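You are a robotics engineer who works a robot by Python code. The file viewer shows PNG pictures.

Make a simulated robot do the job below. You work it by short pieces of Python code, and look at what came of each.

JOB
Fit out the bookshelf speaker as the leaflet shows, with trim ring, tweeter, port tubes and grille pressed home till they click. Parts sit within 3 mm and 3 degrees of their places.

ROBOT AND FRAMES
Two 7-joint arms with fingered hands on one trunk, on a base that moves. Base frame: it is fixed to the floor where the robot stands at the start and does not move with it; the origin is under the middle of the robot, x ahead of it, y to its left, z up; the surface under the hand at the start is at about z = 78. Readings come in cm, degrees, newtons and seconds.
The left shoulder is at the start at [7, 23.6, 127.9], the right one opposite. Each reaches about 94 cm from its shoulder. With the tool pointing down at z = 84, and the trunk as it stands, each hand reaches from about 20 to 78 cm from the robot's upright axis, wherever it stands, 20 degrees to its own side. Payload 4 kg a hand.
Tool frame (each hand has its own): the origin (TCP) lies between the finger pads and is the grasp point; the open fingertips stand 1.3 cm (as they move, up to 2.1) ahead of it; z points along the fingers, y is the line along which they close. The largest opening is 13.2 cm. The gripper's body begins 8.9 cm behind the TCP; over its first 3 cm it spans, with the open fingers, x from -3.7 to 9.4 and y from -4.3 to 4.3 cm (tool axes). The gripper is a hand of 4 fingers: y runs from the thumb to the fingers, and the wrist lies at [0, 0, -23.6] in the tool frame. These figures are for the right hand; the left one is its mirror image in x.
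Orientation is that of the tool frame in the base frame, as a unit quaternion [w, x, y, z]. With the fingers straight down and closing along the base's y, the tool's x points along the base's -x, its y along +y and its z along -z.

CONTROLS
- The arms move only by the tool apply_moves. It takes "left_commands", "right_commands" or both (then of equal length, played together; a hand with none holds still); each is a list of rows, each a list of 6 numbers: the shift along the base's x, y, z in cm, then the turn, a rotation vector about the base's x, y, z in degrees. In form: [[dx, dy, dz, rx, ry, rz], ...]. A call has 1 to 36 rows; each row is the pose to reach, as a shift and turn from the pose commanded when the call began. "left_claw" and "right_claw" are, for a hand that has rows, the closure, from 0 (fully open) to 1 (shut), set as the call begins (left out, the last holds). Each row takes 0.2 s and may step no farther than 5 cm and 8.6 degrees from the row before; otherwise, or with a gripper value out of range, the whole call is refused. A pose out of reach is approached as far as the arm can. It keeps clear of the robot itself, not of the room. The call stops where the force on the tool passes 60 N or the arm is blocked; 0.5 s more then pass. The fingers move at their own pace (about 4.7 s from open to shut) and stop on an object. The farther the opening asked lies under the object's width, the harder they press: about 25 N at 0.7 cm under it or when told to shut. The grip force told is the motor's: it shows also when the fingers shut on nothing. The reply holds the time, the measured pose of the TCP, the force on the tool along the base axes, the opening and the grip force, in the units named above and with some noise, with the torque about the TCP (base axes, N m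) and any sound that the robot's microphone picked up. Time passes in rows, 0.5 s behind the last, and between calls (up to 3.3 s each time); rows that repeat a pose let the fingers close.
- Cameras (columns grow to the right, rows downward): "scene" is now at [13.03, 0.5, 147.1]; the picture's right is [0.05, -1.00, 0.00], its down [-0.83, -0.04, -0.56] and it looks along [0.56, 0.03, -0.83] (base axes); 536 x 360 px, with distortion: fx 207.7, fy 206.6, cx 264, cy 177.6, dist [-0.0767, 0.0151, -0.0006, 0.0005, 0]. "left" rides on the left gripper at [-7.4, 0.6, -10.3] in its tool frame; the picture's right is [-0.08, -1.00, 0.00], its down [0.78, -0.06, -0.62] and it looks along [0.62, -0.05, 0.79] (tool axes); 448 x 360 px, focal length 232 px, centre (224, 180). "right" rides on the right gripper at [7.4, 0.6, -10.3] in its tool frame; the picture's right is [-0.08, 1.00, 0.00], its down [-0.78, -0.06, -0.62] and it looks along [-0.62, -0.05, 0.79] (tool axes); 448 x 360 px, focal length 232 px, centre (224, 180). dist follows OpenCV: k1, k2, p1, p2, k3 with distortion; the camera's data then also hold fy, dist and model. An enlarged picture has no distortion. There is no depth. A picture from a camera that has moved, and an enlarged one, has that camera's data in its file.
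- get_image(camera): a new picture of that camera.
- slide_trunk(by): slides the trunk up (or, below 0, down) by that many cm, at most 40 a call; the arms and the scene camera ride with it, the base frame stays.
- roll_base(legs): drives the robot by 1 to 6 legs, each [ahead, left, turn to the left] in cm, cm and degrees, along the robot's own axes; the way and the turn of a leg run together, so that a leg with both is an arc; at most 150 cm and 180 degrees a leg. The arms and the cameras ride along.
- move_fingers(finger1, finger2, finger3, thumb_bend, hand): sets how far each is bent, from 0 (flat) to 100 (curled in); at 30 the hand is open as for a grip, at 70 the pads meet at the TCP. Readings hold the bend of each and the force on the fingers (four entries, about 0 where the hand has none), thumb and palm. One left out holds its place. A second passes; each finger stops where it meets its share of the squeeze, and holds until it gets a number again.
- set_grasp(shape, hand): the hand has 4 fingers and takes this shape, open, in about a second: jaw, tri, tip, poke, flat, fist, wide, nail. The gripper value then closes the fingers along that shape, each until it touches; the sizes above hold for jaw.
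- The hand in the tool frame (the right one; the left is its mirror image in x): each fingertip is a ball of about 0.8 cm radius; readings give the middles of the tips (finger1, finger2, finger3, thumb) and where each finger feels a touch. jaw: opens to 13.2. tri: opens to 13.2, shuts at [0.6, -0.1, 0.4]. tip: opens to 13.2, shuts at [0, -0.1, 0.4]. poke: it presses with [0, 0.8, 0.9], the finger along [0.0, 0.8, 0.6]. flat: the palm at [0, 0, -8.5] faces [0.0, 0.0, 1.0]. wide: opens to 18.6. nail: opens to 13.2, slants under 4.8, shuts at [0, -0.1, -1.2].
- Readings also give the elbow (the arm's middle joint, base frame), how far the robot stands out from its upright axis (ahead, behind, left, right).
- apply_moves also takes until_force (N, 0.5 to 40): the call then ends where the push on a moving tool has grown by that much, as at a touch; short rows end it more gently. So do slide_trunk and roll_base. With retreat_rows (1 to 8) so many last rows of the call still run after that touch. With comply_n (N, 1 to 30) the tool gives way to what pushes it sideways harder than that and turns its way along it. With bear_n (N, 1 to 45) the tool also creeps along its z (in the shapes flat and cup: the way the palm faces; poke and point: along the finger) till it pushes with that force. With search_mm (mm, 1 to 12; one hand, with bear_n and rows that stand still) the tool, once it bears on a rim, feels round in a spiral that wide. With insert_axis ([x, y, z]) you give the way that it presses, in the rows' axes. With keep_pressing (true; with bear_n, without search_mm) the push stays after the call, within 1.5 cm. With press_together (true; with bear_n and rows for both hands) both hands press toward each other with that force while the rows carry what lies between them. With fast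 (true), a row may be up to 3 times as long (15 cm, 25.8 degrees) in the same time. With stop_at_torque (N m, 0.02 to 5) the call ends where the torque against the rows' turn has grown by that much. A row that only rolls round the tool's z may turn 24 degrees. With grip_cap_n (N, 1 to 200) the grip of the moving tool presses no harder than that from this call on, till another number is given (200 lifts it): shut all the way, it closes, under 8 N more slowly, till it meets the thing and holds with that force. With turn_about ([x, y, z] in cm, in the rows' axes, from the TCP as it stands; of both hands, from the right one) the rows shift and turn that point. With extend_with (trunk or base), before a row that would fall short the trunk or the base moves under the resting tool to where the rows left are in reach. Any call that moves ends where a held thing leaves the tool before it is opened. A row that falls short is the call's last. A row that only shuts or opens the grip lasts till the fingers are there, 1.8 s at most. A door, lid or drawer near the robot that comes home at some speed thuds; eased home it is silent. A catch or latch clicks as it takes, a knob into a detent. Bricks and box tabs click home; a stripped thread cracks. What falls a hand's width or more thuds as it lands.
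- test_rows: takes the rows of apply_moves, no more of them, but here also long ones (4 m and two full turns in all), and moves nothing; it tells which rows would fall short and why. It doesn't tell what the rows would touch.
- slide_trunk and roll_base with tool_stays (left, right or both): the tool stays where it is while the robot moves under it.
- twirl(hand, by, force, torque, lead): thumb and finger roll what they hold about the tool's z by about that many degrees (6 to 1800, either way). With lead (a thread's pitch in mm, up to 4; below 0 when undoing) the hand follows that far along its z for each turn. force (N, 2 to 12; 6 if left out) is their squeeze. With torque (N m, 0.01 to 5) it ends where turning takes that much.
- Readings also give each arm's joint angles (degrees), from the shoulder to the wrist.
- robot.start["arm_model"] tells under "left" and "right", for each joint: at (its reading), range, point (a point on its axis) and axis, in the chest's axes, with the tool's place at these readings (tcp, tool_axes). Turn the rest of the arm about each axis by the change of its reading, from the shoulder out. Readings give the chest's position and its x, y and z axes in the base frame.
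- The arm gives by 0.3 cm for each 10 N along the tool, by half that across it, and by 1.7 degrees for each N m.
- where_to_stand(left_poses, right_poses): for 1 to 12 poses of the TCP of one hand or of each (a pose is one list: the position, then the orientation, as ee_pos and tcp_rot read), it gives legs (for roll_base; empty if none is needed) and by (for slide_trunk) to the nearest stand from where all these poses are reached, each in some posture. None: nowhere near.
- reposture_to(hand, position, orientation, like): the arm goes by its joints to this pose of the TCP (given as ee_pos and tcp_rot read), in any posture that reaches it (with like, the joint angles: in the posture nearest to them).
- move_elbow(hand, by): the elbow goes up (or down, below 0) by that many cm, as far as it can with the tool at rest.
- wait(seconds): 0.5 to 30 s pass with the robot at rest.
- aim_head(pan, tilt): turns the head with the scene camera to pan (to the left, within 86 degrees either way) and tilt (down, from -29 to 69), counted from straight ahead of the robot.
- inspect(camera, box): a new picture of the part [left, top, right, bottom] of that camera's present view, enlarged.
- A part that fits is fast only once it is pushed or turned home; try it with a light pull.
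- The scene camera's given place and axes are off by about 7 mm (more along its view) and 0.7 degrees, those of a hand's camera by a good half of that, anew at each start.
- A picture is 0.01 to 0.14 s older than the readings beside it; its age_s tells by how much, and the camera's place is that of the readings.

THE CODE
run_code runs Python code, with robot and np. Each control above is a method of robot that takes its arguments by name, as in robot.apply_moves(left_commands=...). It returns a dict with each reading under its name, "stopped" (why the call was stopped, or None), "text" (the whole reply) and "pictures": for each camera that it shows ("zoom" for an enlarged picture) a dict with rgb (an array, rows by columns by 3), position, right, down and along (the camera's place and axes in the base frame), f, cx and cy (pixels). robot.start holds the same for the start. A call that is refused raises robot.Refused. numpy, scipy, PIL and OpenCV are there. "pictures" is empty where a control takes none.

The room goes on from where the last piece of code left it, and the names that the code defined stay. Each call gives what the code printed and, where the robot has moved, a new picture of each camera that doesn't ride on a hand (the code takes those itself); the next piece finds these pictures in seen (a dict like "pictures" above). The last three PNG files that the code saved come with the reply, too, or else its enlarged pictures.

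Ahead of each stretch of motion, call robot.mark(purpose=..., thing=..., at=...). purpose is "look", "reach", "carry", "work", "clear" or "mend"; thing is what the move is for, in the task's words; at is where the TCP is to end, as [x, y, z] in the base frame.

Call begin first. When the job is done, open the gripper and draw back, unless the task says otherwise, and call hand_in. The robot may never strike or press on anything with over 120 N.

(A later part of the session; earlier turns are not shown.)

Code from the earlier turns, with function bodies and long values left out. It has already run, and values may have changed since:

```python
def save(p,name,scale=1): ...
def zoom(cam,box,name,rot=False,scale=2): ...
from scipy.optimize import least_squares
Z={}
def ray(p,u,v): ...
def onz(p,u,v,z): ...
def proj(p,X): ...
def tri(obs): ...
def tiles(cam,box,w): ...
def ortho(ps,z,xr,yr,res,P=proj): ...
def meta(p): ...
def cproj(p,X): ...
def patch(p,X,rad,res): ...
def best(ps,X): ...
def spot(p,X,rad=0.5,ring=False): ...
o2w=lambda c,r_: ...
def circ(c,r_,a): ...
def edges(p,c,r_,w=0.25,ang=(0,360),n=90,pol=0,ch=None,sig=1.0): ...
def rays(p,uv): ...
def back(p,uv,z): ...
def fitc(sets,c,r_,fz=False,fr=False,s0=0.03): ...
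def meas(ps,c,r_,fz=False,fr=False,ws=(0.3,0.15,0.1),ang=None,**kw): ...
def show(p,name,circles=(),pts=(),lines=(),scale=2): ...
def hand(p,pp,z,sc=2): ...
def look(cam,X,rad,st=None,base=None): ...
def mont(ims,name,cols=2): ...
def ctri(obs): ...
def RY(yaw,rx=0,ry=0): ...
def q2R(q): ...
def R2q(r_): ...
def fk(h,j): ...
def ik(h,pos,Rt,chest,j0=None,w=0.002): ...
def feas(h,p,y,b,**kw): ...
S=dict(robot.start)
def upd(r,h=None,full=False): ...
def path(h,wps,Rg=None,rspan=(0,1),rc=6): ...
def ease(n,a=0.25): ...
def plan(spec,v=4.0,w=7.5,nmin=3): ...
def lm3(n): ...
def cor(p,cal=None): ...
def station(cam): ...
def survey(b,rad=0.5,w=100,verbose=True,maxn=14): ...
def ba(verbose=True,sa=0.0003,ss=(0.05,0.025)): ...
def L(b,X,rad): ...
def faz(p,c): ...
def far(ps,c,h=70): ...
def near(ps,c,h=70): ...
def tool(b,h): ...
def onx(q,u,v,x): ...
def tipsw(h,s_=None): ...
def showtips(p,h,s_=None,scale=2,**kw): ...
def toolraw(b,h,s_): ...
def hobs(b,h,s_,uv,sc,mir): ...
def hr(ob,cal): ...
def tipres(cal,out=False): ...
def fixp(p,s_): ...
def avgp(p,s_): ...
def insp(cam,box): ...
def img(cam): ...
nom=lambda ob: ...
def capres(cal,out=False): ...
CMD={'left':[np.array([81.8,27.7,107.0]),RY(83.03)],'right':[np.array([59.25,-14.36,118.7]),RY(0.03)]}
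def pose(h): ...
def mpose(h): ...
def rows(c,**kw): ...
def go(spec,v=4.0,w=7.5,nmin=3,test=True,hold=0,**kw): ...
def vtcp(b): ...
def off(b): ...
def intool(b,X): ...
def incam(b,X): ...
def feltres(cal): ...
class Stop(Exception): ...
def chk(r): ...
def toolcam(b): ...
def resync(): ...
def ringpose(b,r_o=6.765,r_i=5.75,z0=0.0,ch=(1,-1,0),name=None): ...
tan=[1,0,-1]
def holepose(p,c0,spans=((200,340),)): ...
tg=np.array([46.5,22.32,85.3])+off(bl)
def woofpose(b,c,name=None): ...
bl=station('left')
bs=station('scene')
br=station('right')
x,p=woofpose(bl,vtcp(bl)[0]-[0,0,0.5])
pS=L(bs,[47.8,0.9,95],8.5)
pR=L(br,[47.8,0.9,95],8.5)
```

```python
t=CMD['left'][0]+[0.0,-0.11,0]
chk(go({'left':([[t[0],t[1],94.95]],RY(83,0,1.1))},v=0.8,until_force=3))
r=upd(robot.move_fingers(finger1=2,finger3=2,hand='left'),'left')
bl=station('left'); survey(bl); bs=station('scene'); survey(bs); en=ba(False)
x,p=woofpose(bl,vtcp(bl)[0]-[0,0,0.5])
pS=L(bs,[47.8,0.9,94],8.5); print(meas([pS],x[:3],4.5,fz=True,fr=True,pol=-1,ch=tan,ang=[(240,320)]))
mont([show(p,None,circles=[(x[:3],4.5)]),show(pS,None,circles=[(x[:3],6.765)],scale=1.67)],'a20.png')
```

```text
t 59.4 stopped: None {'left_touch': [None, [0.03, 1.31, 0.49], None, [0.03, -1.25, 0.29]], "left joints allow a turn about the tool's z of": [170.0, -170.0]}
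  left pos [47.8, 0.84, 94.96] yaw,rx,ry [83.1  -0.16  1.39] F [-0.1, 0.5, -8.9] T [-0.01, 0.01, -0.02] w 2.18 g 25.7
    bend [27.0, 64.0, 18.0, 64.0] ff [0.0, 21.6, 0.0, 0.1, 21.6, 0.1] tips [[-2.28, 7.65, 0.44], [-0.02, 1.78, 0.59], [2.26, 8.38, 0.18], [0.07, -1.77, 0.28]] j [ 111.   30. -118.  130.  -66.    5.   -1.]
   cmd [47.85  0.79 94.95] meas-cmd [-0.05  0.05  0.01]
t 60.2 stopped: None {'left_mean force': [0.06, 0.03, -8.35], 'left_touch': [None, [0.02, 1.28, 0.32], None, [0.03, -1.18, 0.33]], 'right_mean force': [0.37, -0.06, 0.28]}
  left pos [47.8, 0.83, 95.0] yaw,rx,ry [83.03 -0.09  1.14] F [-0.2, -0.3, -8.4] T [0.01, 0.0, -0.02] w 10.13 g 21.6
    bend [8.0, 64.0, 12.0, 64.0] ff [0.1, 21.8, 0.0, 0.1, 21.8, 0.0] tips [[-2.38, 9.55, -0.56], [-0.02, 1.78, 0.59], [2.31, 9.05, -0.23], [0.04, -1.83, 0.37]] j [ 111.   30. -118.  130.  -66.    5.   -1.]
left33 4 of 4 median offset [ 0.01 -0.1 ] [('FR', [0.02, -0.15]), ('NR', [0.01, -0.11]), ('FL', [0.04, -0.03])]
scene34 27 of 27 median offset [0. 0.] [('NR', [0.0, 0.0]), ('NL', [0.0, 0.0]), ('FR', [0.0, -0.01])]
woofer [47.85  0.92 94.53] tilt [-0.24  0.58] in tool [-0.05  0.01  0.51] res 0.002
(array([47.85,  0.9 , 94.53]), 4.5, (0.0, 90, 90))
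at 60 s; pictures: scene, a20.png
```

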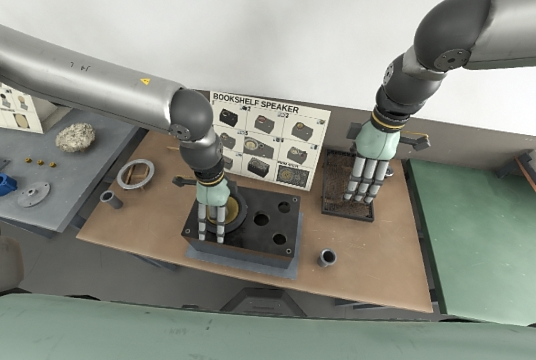

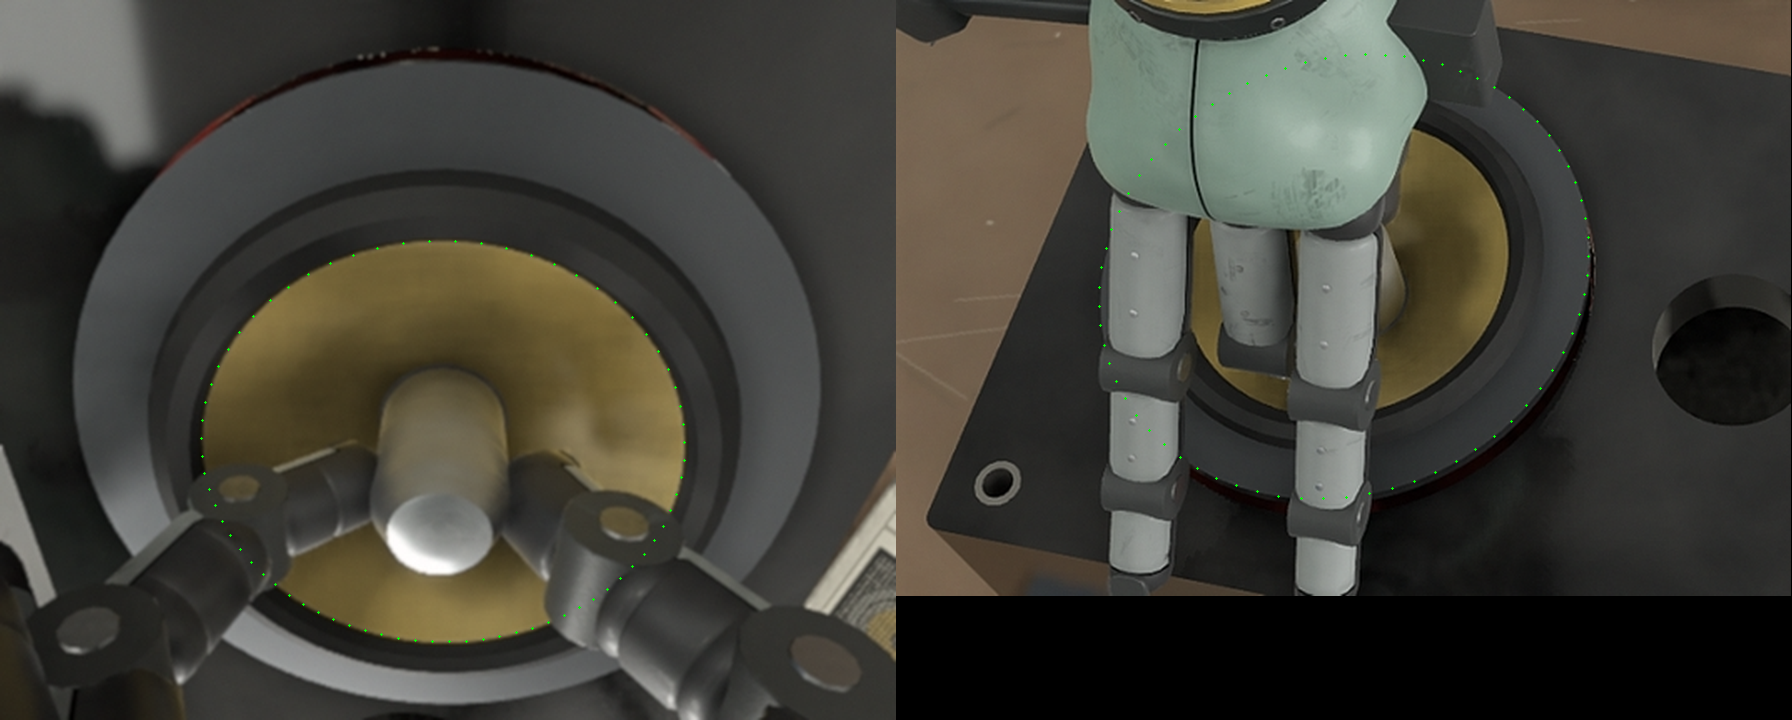

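```python
t=CMD['left'][0]+[-0.03,-0.01,0]
r=go({'left':([[t[0],t[1],94.2],[t[0],t[1],92.9]],None)},v=0.3,until_force=8)
bl=station('left'); survey(bl); br=station('right'); survey(br); en=ba(False)
x,p=woofpose(bl,vtcp(bl)[0]-[0,0,0.5])
pR=L(br,[47.8,0.9,93.5],8.5)
mont([show(p,None,circles=[(x[:3],4.5)]),show(pR,None)],'a21.png')
```

```text
t 62.6 stopped: stopped in row 9 (left hand): the force on the tool changed by as much as was asked; the commanded pose now lies on the row's line, as far along as the tool got {'left_touch': [None, [-0.03, 1.28, 0.4], None, [0.07, -1.18, 0.29]], "left joints allow a turn about the tool's z of": [170.0, -170.0], 'stopped in row 9 (left hand)': "the force on the tool changed by as much as was asked; the commanded pose now lies on the row's line, as far along as the tool got"}
  left pos [47.87, 0.67, 93.27] yaw,rx,ry [83.03 -0.09  1.14] F [-0.5, 0.6, -6.4] T [0.03, 0.04, -0.01] w 10.6 g 22.1
    bend [4.0, 64.0, 9.0, 64.0] ff [0.0, 22.4, 0.1, 0.1, 22.3, 0.1] tips [[-2.35, 10.01, -0.92], [0.03, 1.8, 0.37], [2.28, 9.41, -0.43], [0.04, -1.83, 0.37]] j [ 109.   30. -118.  129.  -65.    2.   -2.]
   (planned end [47.82  0.78 92.9 ] )
   cmd [47.82  0.78 93.27] meas-cmd [ 0.05 -0.11  0.  ]
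left35 1 of 1 median offset [-0.03  0.26] [('FR', [-0.03, 0.26])]
right36 21 of 21 median offset [-0.02 -0.07] [('FL', [0.0, -0.09]), ('FR', [0.0, -0.07])]
woofer [47.83  0.85 92.9 ] tilt [0.06 0.22] in tool [-0.05  0.01  0.5 ] res 0.001
at 63 s; pictures: scene, a21.png
```

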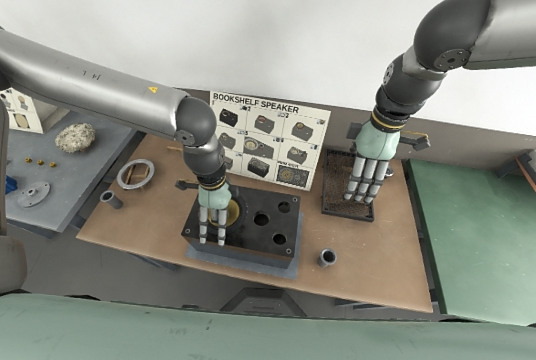

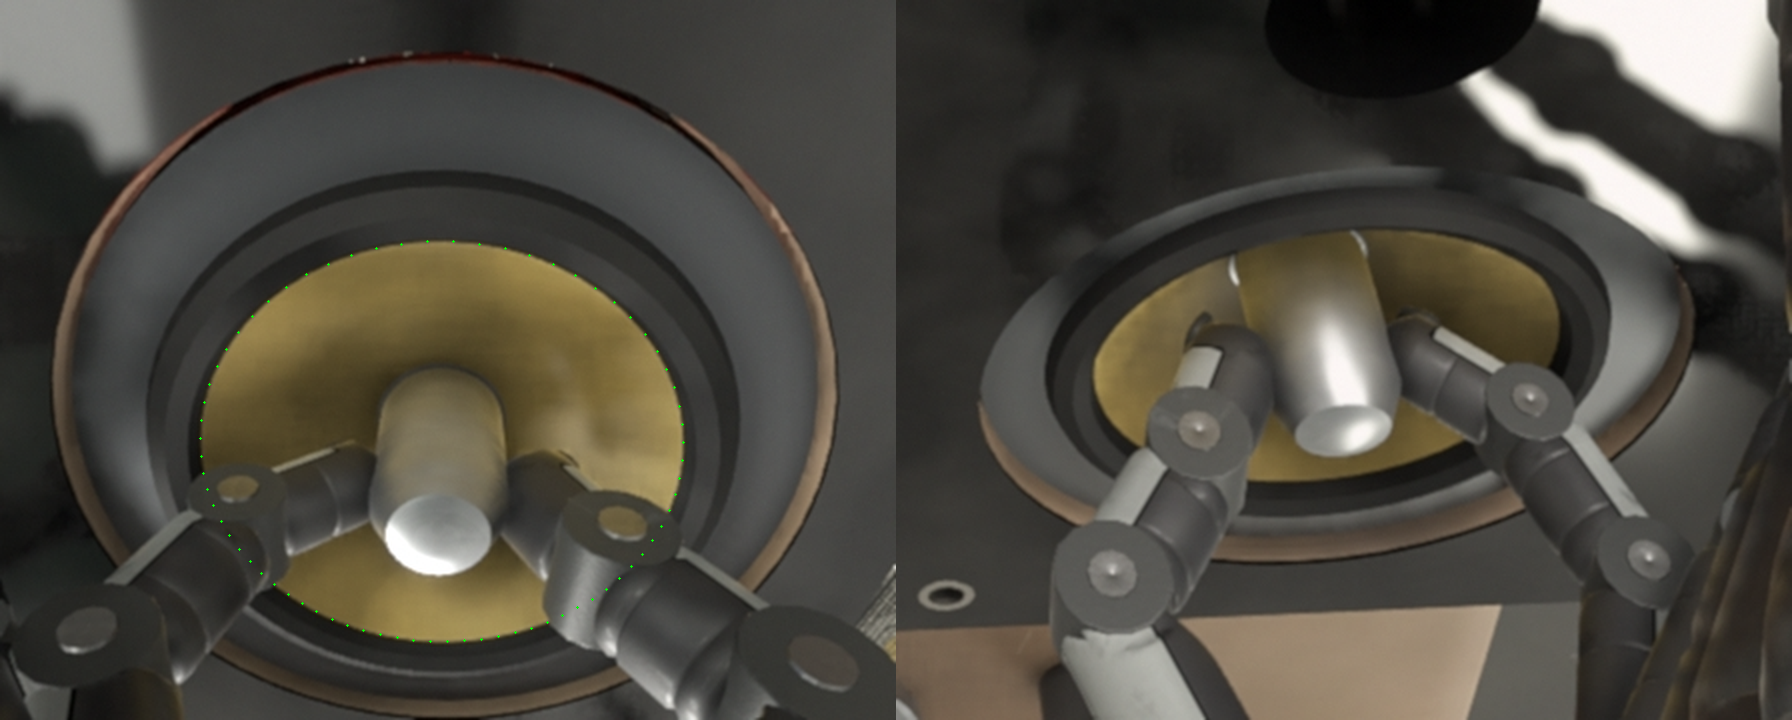

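```python
robot.mark(purpose='clear',thing='woofer',at=[48.5,2,99])
r=rows({'left_commands':[[0]*6]},left_claw=0.73)
chk(go({'left':([[47.82,0.8,97.5],[49.5,4,99.5]],RY(83))},v=2.2))
Z['s34_trim']=L(bs,[67.3,41.8,81],9)
ps=[Z[k] for k in('s1_trim','s34_trim','l1_trim')]; c=[67.4,41.85,80.8]; gr=[-1,0,1]
a=meas(ps,c,5.7,ang=near(ps[:2],c,50)+[(200,200.1)],pol=1,ch=gr); print('inner near',a)
print('outer far',meas(ps,c,7.4,ang=far(ps[:2],c,50)+[(210,320)],pol=-1,ch=gr))
print('outer near bottom',meas(ps[:2],[67.4,41.85,80.0],7.4,ang=near(ps[:2],c,50),pol=-1,ch=gr))
print('inner far bottom',meas(ps,[67.4,41.85,80.0],5.7,ang=far(ps[:2],c,50)+[(210,320)],pol=1,ch=gr))
mont([show(q_,None,circles=[(c,7.4),(c,5.7)],scale=1.6) for q_ in ps],'a22.png')
```

```text
t 64.3 stopped: None {'left_mean force': [-0.25, 0.43, 0.16], 'left_touch': [None, None, None, [0.66, -3.05, 1.4]], 'right_mean force': [0.01, 0.4, 0.12], "left joints allow a turn about the tool's z of": [170.0, -170.0]}
  left pos [47.96, 0.63, 93.35] yaw,rx,ry [83.03 -0.09  1.14] F [-0.4, 0.9, 0.6] T [-0.04, -0.02, -0.02] w 3.64 g 0.0
    bend [7.0, 59.0, 0.0, 59.0] ff [0.0, 0.0, 0.1, 0.0, 1.0, 0.1] tips [[-2.32, 9.64, -0.58], [0.02, 2.65, 0.46], [2.31, 10.33, -1.35], [0.03, -2.63, 0.29]] j [ 109.   30. -118.  129.  -65.    2.   -2.]
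   cmd [47.82  0.78 93.27] meas-cmd [ 0.14 -0.15  0.08]
t 65.8 stopped: None {"left joints allow a turn about the tool's z of": [170.0, -180.0]}
  left pos [49.43, 3.99, 99.67] yaw,rx,ry [83.1  -0.15  0.17] F [0.1, 0.1, -0.1] T [0.0, 0.0, -0.02] w 3.51 g 0.1
    bend [7.0, 59.0, 0.0, 60.0] ff [0.0, 0.0, 0.1, 0.0, 0.0, 0.0] tips [[-2.32, 9.64, -0.58], [0.02, 2.65, 0.46], [2.31, 10.33, -1.35], [0.01, -2.87, 0.37]] j [ 117.   38. -115.  131.  -70.   11.   -6.]
   cmd [49.5  4.  99.5] meas-cmd [-0.07 -0.01  0.17]
inner near (array([67.69, 41.89, 80.73]), np.float64(5.728271650348425), (0.004, 260, 266))
outer far (array([67.55, 41.75, 80.87]), np.float64(7.318178984693906), (0.01, 259, 269))
outer near bottom (array([67.69, 41.87, 79.94]), np.float64(7.419860123497961), (0.017, 122, 139))
inner far bottom (array([67.76, 41.9 , 79.36]), np.float64(5.91870040324265), (0.02, 231, 262))
at 66 s; pictures: scene, a22.png
```

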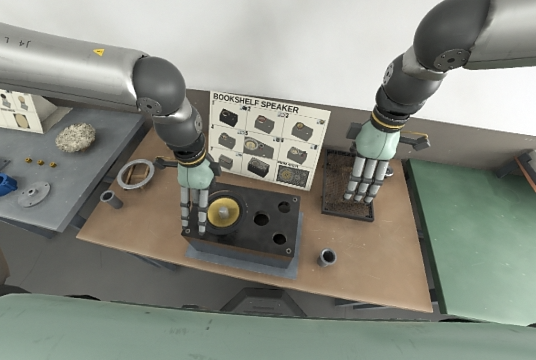

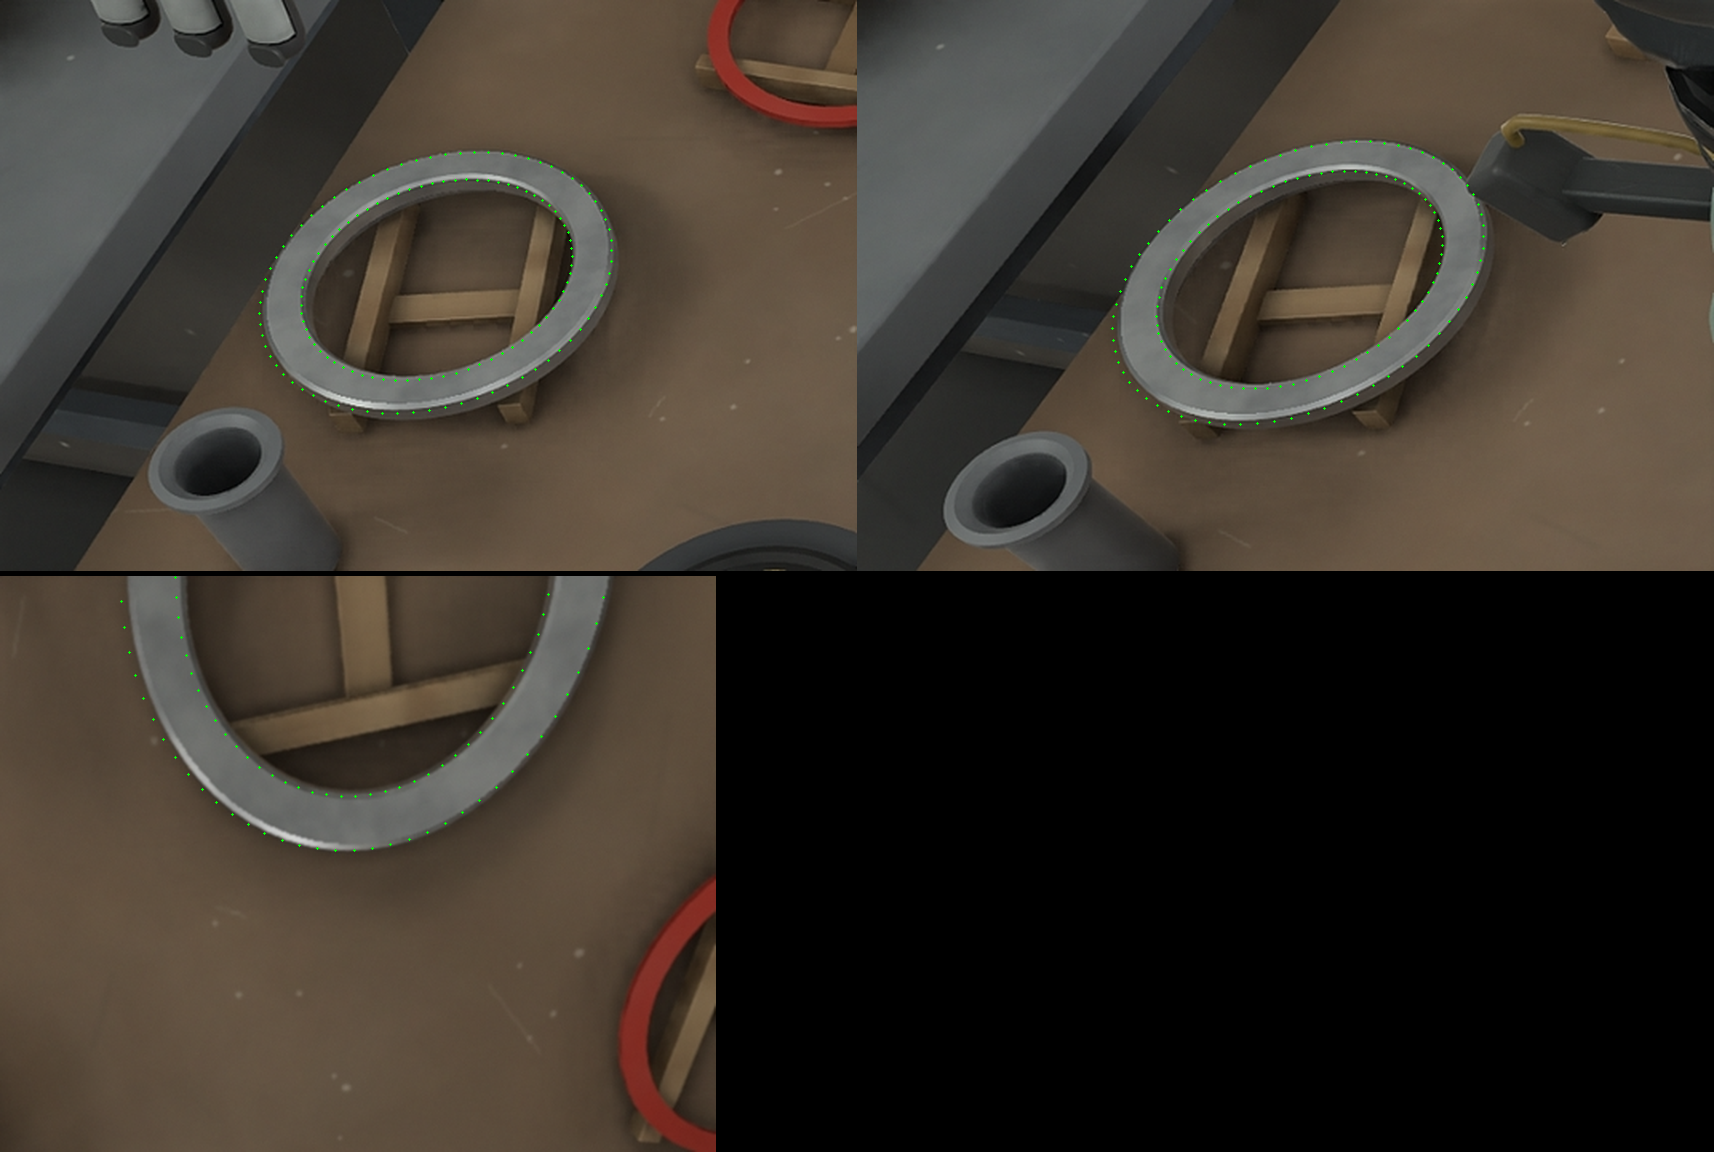

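```python
robot.mark(purpose='reach',thing='trim ring',at=[67.7,41.85,80.4])
chk(upd(robot.set_grasp(shape='wide',hand='left'),'left'))
chk(go({'left':([[56,18,99],[67.65,41.85,94],[67.65,41.85,84.5]],RY(40),(0,0.8))},left_claw=0.12))
bl=station('left'); survey(bl); bs=station('scene'); survey(bs); en=ba(False)
p=L(bl,[67.7,41.85,80.8],8.5); print(vtcp(bl)[0],off(bl))
pS=L(bs,[47.8,0.9,93],7.5); print(meas([pS],[47.8,0.9,92.9],4.5,fr=True,pol=-1,ch=tan))
mont([showtips(p,'left',circles=[([67.7,41.87,80.73],7.4),([67.7,41.87,80.73],5.72)]),show(pS,None,scale=1.67)],'a23.png')
```

```text
t 66.7 stopped: None {}
  left pos [49.41, 3.98, 99.65] yaw,rx,ry [83.1  -0.15  0.17] F [0.0, 0.7, 0.6] T [0.03, -0.01, 0.03] w 14.72 g 0.1
    bend [4.0, 9.0, 0.0, 34.0] ff [0.0, 0.0, 0.0, 0.0, 0.0, 0.0] tips [[-2.26, 9.85, -0.87], [0.05, 9.52, -0.85], [2.31, 10.33, -1.35], [0.06, -9.71, -1.08]] j [ 117.   38. -115.  131.  -70.   11.   -6.]
t 71.3 stopped: None {"left joints allow a turn about the tool's z of": [50.0, -320.0]}
  left pos [67.65, 41.64, 84.57] yaw,rx,ry [39.88 -0.32 -0.12] F [-0.7, 1.3, -0.7] T [-0.03, 0.01, 0.0] w 16.48 g 0.1
    bend [16.0, 15.0, 15.0, 1.0] ff [0.0, 0.0, 0.1, 0.0, 0.0, 0.1] tips [[-2.22, 8.87, -0.5], [-0.07, 8.95, -0.48], [2.3, 9.05, -0.51], [-0.07, -9.1, -0.68]] j [  91.   50. -122.   55.  -64.   18. -131.]
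   cmd [67.65 41.85 84.5 ] meas-cmd [ 0.   -0.21  0.07]
left37 8 of 8 median offset [-0.04 -0.12] []
scene38 36 of 36 median offset [-0.    0.01] [('FL', [-0.01, -0.0]), ('NR', [-0.0, 0.0]), ('NL', [-0.01, -0.0]), ('FR', [-0.01, -0.01])]
[67.62 41.73 84.58] [ 0.03  0.12 -0.08]
(array([47.83,  0.81, 92.87]), 4.5, (0.003, 90, 90))
at 71 s; pictures: scene, a23.png
```

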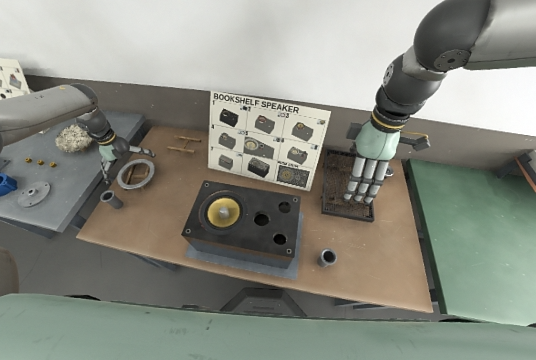

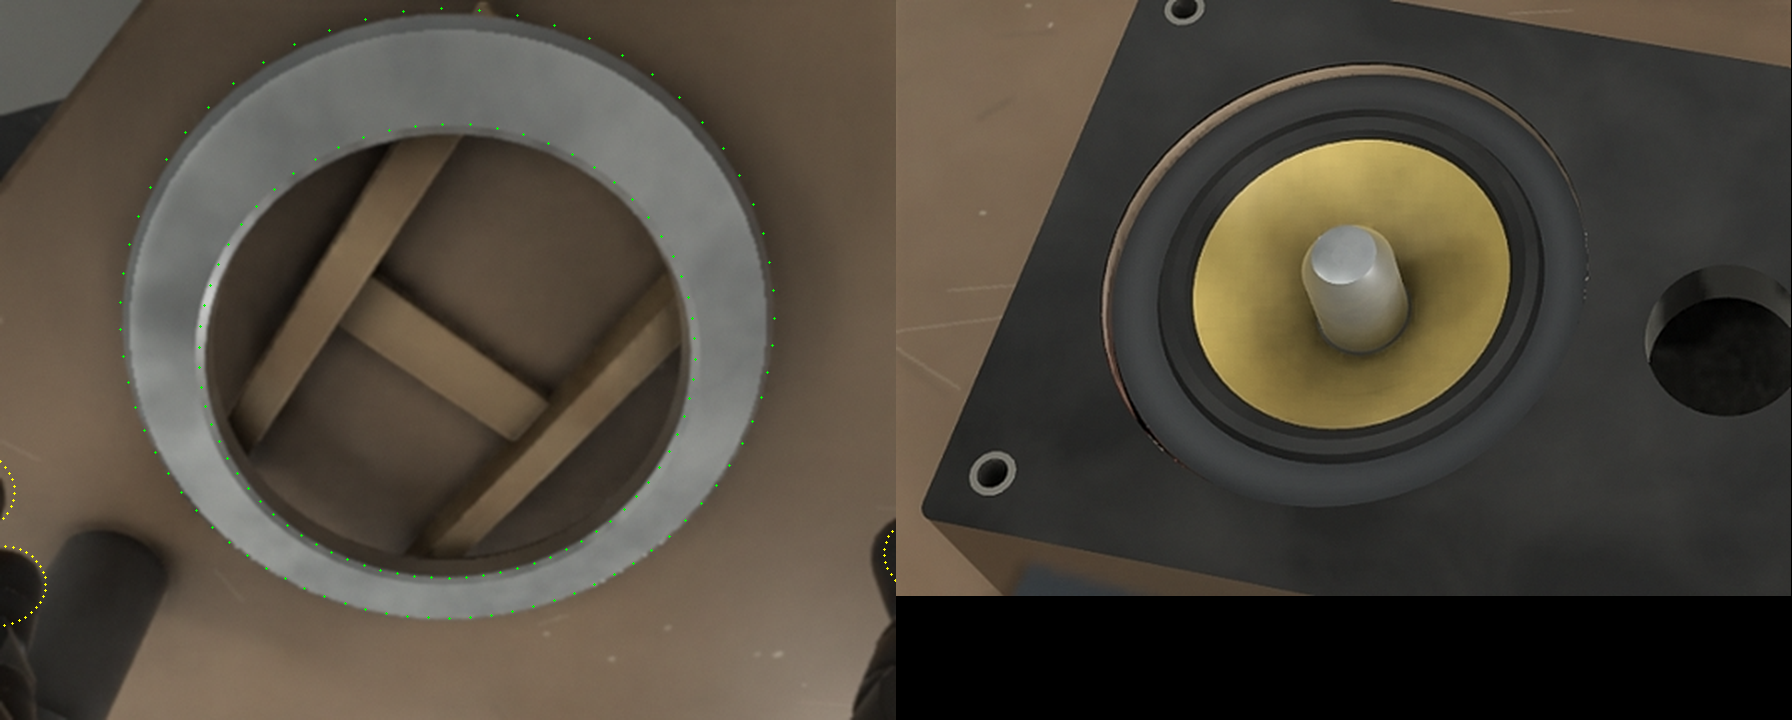

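```python
Z['l37_trim']=p
ps=[Z[k] for k in('s1_trim','s34_trim','l1_trim','l37_trim')]; c=[67.65,41.8,80.7]
to=meas(ps,c,7.35,ang=far(ps[:2],c,50)+[(210,320),(120,320)],pol=-1,ch=gr); print('outer',to)
ti=meas(ps,c,5.7,ang=near(ps[:2],c,50)+[(200,200.01),(0,80)],pol=1,ch=gr); print('inner',ti)
t1=meas([p],c,to[1],fr=True,pol=-1,ch=gr); print(t1)
tg=np.r_[t1[0][:2],t1[0][2]-0.35]+off(bl)
chk(go({'left':([tg],None)},v=1.2,until_force=4))
r=rows({'left_commands':[[0]*6]*2},left_claw=1,grip_cap_n=10)
bl=station('left'); p=L(bl,t1[0],8.5); t2=meas([p],t1[0],to[1],fr=True,pol=-1,ch=gr); print(t2,intool(bl,t2[0]))
show(p,'a24.png',circles=[t2[:2]])
```

```text
outer (array([67.63, 41.81, 80.66]), np.float64(7.4327463935352585), (0.017, 335, 354))
inner (array([67.63, 41.79, 80.75]), np.float64(5.645998714595798), (0.007, 334, 350))
(array([67.63, 41.79, 80.64]), np.float64(7.4327463935352585), (0.008, 82, 84))
t 73.5 stopped: None {"left joints allow a turn about the tool's z of": [50.0, -340.0]}
  left pos [67.57, 41.95, 80.14] yaw,rx,ry [39.77 -0.18 -0.19] F [-1.0, 0.6, 0.3] T [0.05, 0.0, -0.02] w 16.48 g 0.1
    bend [16.0, 15.0, 15.0, 1.0] ff [0.2, 0.1, 0.0, 0.1, 0.0, 0.0] tips [[-2.22, 8.87, -0.5], [-0.07, 8.95, -0.48], [2.3, 9.05, -0.51], [-0.07, -9.1, -0.68]] j [  85.   47. -122.   49.  -59.   20. -132.]
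   cmd [67.66 41.91 80.21] meas-cmd [-0.09  0.04 -0.07]
t 75.5 stopped: None {'left_mean force': [0.03, 0.02, 0.66], 'left_touch': [[-2.03, 6.91, -0.56], [0.07, 7.17, -0.62], [2.08, 6.88, -0.69], [-0.02, -7.46, -0.41]], 'right_mean force': [-0.14, 0.32, -0.12], "left joints allow a turn about the tool's z of": [50.0, -340.0]}
  left pos [67.64, 41.86, 80.25] yaw,rx,ry [39.73 -0.5  -0.3 ] F [-0.6, -0.6, 2.1] T [-0.03, -0.07, -0.02] w 14.3 g 10.5
    bend [28.0, 25.0, 28.0, 16.0] ff [3.3, 4.4, 3.1, 0.0, 10.9, 0.1] tips [[-2.25, 7.63, 0.46], [0.01, 7.99, 0.18], [2.31, 7.66, 0.29], [0.04, -8.26, -0.1]] j [  85.   47. -122.   49.  -59.   20. -132.]
   cmd [67.66 41.91 80.21] meas-cmd [-0.02 -0.05  0.04]
(array([67.68, 41.72, 80.63]), np.float64(7.4327463935352585), (0.01, 73, 82)) [ 0.09 -0.2  -0.36]
at 76 s; pictures: scene, a24.png
```

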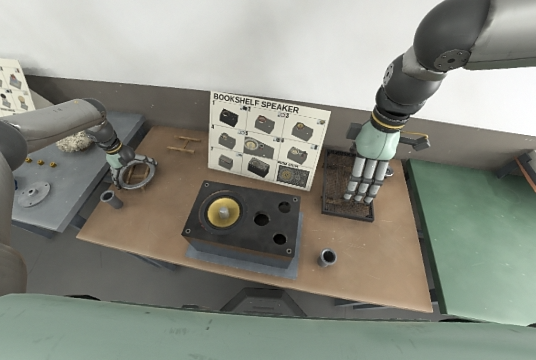

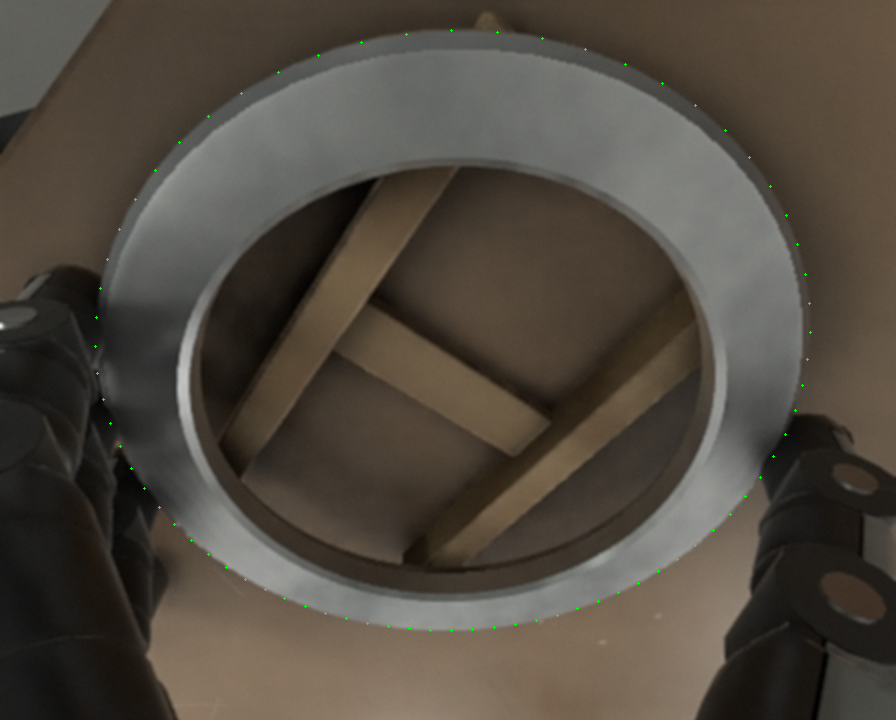

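```python
robot.mark(purpose='carry',thing='trim ring',at=[47.8,1.0,94.6])
HOLE=np.array([47.81,0.89]); d=RY(40).apply([0.09,-0.2,0])[:2]; xy=HOLE-d+[0,-0.08]
c0=CMD['left'][0]
chk(go({'left':([[c0[0],c0[1],92],[57,21,98.5],[xy[0],xy[1],98.5],[xy[0],xy[1],95.8]],None)},v=3.0))
bl=station('left'); survey(bl); bs=station('scene'); survey(bs); br=station('right'); survey(br); en=ba(False)
t,Rt=vtcp(bl); c=t+Rt.apply([0.09,-0.2,-0.36]); print(t,c)
p=L(bl,c,8.5); pS=L(bs,c,9); pR=L(br,c,9)
mont([show(q_,None,circles=[(c,7.43),(c+[0,0,.09],5.65)],scale=s_) for q_,s_ in((p,2),(pS,1.67),(pR,2))],'a25.png')
```

```text
t 81.6 stopped: None {'left_touch': [[-2.06, 6.78, -0.49], [-0.04, 7.08, -0.49], [2.09, 6.79, -0.51], [0.01, -7.63, -0.4]], "left joints allow a turn about the tool's z of": [130.0, -210.0]}
  left pos [47.76, 1.15, 95.91] yaw,rx,ry [39.88 -0.32 -0.12] F [-0.1, -1.1, -0.3] T [0.02, 0.0, 0.0] w 13.99 g 10.1
    bend [29.0, 26.0, 28.0, 17.0] ff [2.5, 4.9, 1.9, 0.1, 8.9, 0.1] tips [[-2.32, 7.61, 0.4], [0.05, 7.86, 0.28], [2.3, 7.58, 0.35], [0.0, -8.43, -0.1]] j [ 109.   33. -113.  132.  -70.    4.  -44.]
   cmd [47.75  1.02 95.8 ] meas-cmd [0.01 0.13 0.11]
left40 2 of 2 median offset [-0.01  0.03] [('FR', [-0.0, 0.04]), ('NR', [-0.03, 0.02])]
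scene41 27 of 27 median offset [0.01 0.01] [('NR', [0.0, 0.01]), ('NL', [0.0, 0.01]), ('FR', [0.0, 0.0])]
right42 22 of 22 median offset [0.03 0.05] [('FL', [0.06, 0.09]), ('FR', [0.03, 0.02])]
[47.71  1.07 95.92] [47.77  0.86 96.28]
at 82 s; pictures: scene, a25.png
```

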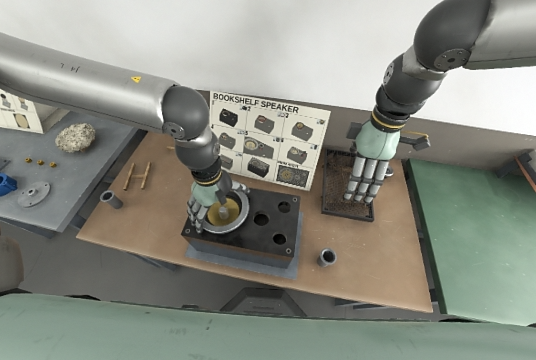

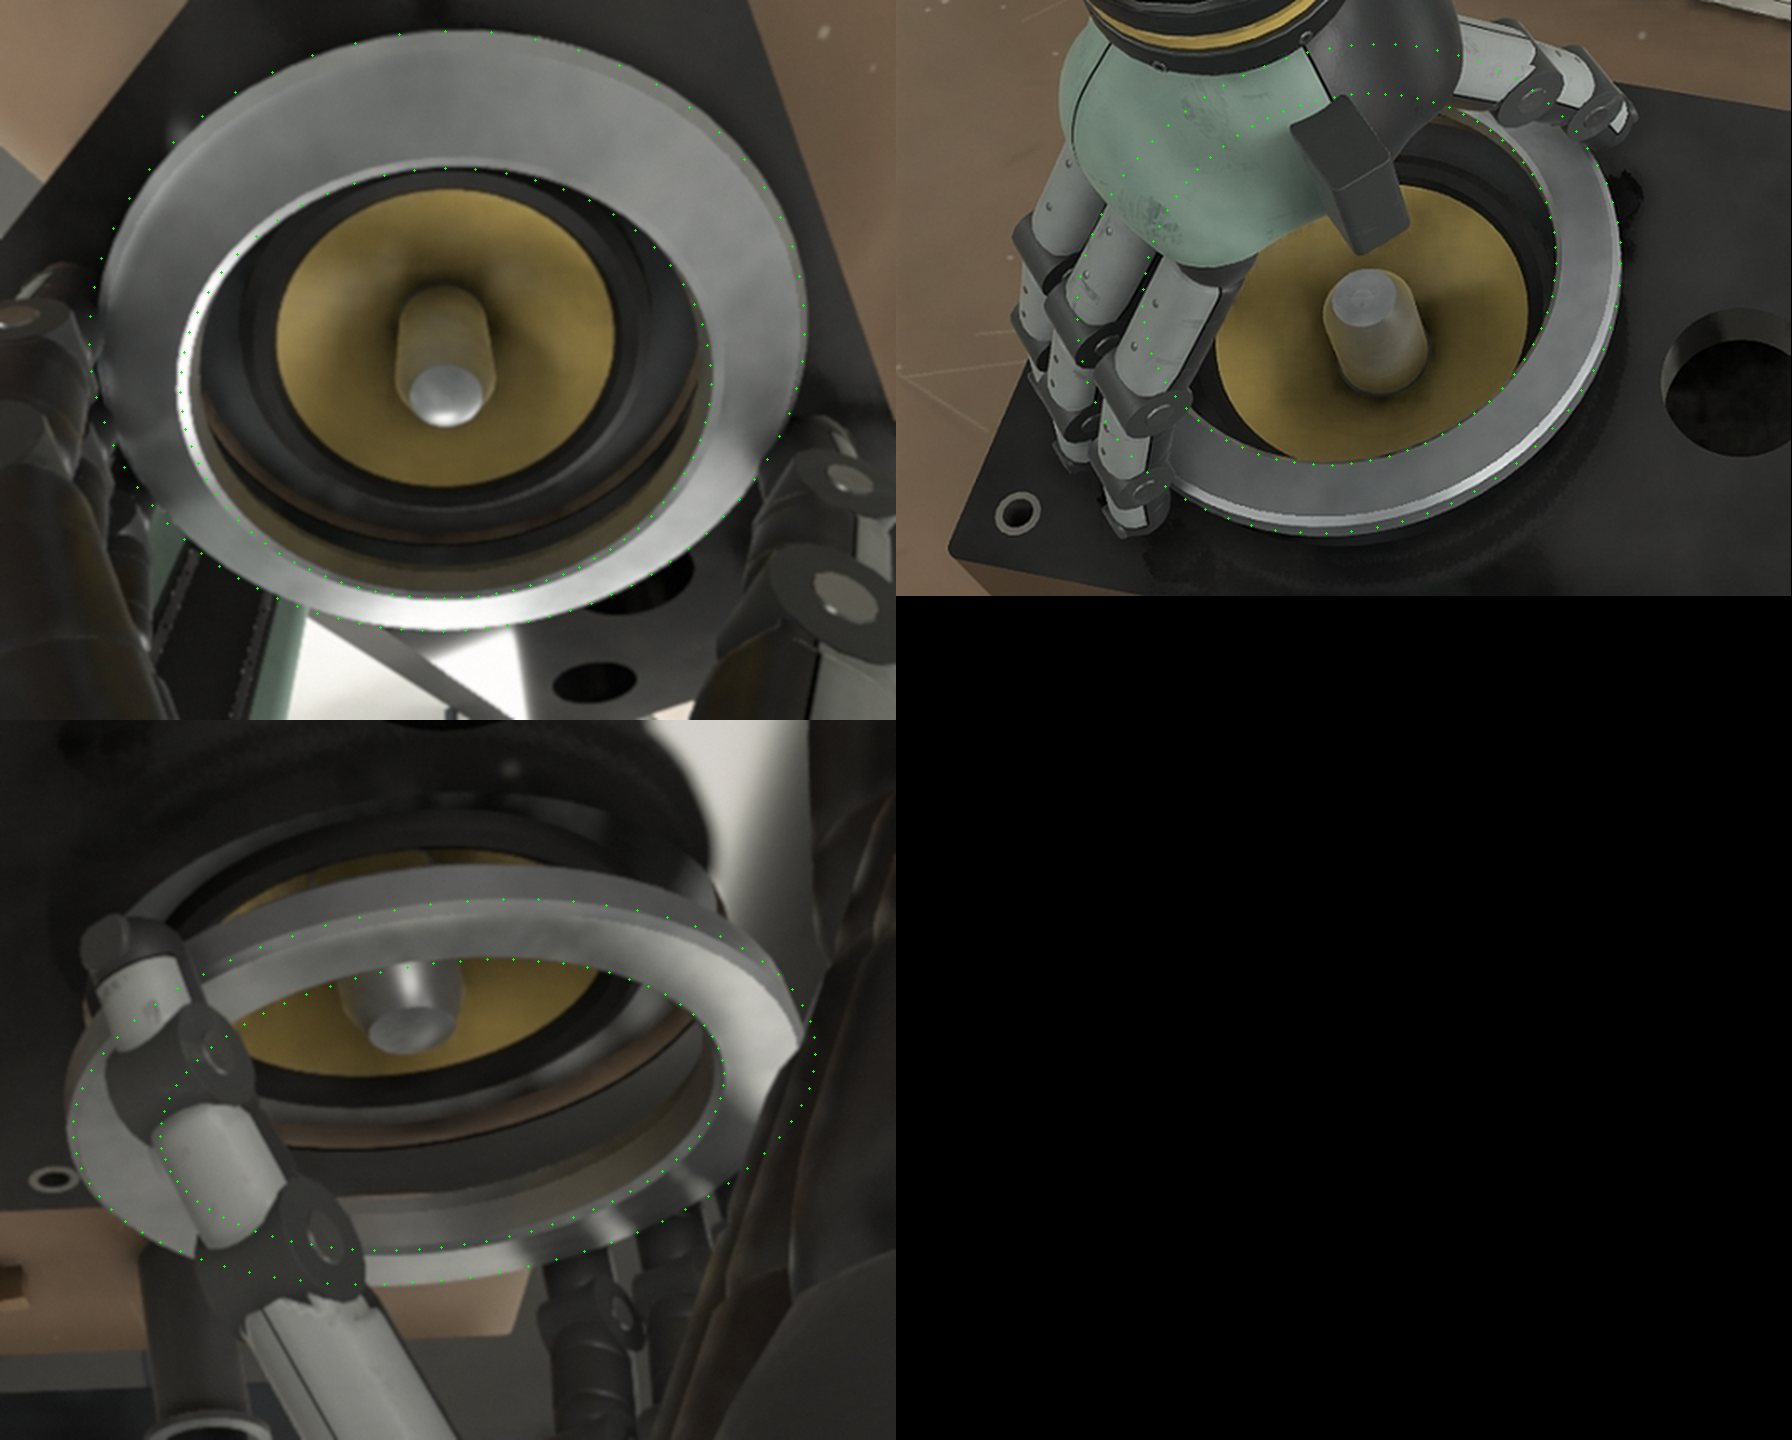

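```python
for q_,an in((p,(0,360)),(pS,(200,340)),(pR,(30,150))): print('cone',meas([q_],[47.83,0.81,92.87],4.5,fr=True,fz=True,pol=-1,ch=tan,ang=[an]))
print('left outer',meas([p],c,7.43,fr=True,pol=-1,ang=[(-40,120)]),meas([p],c,7.43,fr=True,pol=-1))
print('left inner',meas([p],c+[0,0,.09],5.65,fr=True,fz=True,pol=1,ang=[(-40,120)]))
print('scene inner',meas([pS],c+[0,0,.09],5.65,fr=True,fz=True,pol=1,ang=[(170,330)]))
print('right inner',meas([pR],c+[0,0,.09],5.65,fr=True,fz=True,ang=[(190,320)]))
print('all',meas([p,pS,pR],c+[0,0,.09],5.65,ang=[(-40,120),(170,330),(190,320)],ws=(0.15,0.1)))
ps=[Z[k] for k in('s_hole','s4_hole','l1_hole','r_box')]; c_=[47.8,0.9,93.42]
print('recess near',*meas(ps,c_,6.85,pol=-1,ch=tan,ang=near(ps,c_,80)),meas(ps[1:2],c_,6.85,fz=True,pol=-1))
```

```text
cone (array([47.79,  0.75, 92.87]), 4.5, (0.031, 79, 90))
cone (array([47.85,  0.82, 92.87]), 4.5, (0.005, 67, 73))
cone (array([47.81,  0.9 , 92.87]), 4.5, (0.006, 82, 83))
left outer (array([47.85,  0.8 , 96.19]), 7.43, (0.004, 89, 89)) (array([47.84,  0.79, 96.22]), 7.43, (0.007, 85, 87))
left inner (array([47.85,  0.8 , 96.37]), 5.65, (0.019, 73, 90))
scene inner (array([47.78,  0.84, 96.37]), 5.65, (0.016, 86, 90))
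right inner (array([47.89,  0.73, 96.37]), 5.65, (0.02, 73, 87))
all (array([47.82,  0.84, 96.31]), np.float64(5.651377311170449), (0.021, 228, 248))
recess near [47.82  0.9  93.44] 6.853089439425469 (0.013, 340, 357) (array([47.8 ,  0.9 , 93.42]), np.float64(6.821590943948941), (0.007, 90, 90))
at 82 s; pictures: none, as the robot has not moved
```

```python
t=CMD['left'][0]+[-0.06,0.05,0]
r=go({'left':([[t[0],t[1],95.2],[t[0],t[1],94.0]],None)},v=0.35,until_force=3)
bl=station('left'); survey(bl); en=ba(False); t,Rt=vtcp(bl); c=t+Rt.apply([0.09,-0.28,-0.3]); p=L(bl,c,8.5)
a=meas([p],c,7.43,fr=True,pol=-1); b=meas([p],[47.83,0.81,92.87],4.5,fr=True,pol=-1,ch=tan); print(t,a,b)
dd=(a[0]-b[0])[:2]-[-0.02,0.09]; print(dd)
if np.linalg.norm(dd)>0.09: raise Stop('off centre')
r=rows({'left_commands':[[0]*6]},left_claw=0.17)
bl=station('left'); p=L(bl,[47.8,0.9,94.5],8.5); pS=L(bs,[47.8,0.9,94.5],9); pR=L(br,[47.8,0.9,94.5],9)
mont([show(q_,None,scale=s_) for q_,s_ in((p,2),(pS,1.67),(pR,2))],'a26.png')
```

```text
t 83.5 stopped: stopped in row 7 (left hand): the force on the tool changed by as much as was asked; the commanded pose now lies on the row's line, as far along as the tool got {'left_touch': [[-2.16, 7.04, -0.1], [-0.03, 7.17, -0.47], [2.21, 6.99, -0.09], [0.03, -7.57, -0.29]], "left joints allow a turn about the tool's z of": [130.0, -210.0], 'stopped in row 7 (left hand)': "the force on the tool changed by as much as was asked; the commanded pose now lies on the row's line, as far along as the tool got"}
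  left pos [47.63, 0.99, 94.5] yaw,rx,ry [39.88 -0.15  0.07] F [0.6, -0.2, 1.3] T [0.1, 0.06, 0.04] w 13.98 g 9.6
    bend [28.0, 26.0, 28.0, 17.0] ff [3.2, 5.0, 2.6, 0.0, 9.0, 0.0] tips [[-2.32, 7.61, 0.4], [0.05, 7.86, 0.28], [2.3, 7.58, 0.35], [-0.02, -8.43, -0.1]] j [ 108.   32. -114.  131.  -69.    2.  -44.]
   (planned end [47.69  1.07 94.  ] )
   cmd [47.69  1.07 94.5 ] meas-cmd [-0.06 -0.08  0.  ]
left43 2 of 2 median offset [-0.03 -0.02] [('FR', [-0.04, -0.03]), ('NR', [-0.01, -0.01])]
[47.69  1.15 94.51] (array([47.78,  0.92, 94.79]), 7.43, (0.016, 81, 88)) (array([47.88,  0.8 , 92.95]), 4.5, (0.003, 90, 90))
[-0.08  0.03]
t 84.9 stopped: None {'left_mean force': [-0.09, 0.14, 0.56], 'right_mean force': [0.19, -0.05, -0.07], "left joints allow a turn about the tool's z of": [130.0, -210.0]}
  left pos [47.62, 0.95, 94.45] yaw,rx,ry [39.88 -0.15  0.07] F [0.4, -0.9, 0.9] T [-0.01, 0.0, 0.0] w 15.54 g 0.0
    bend [20.0, 20.0, 20.0, 11.0] ff [0.1, 0.0, 0.0, 0.0, 0.0, 0.0] tips [[-2.31, 8.48, -0.24], [0.03, 8.54, -0.12], [2.37, 8.49, -0.23], [-0.03, -8.71, -0.3]] j [ 107.   32. -114.  131.  -69.    2.  -44.]
   cmd [47.69  1.07 94.5 ] meas-cmd [-0.07 -0.12 -0.05]
at 85 s; pictures: scene, a26.png
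```

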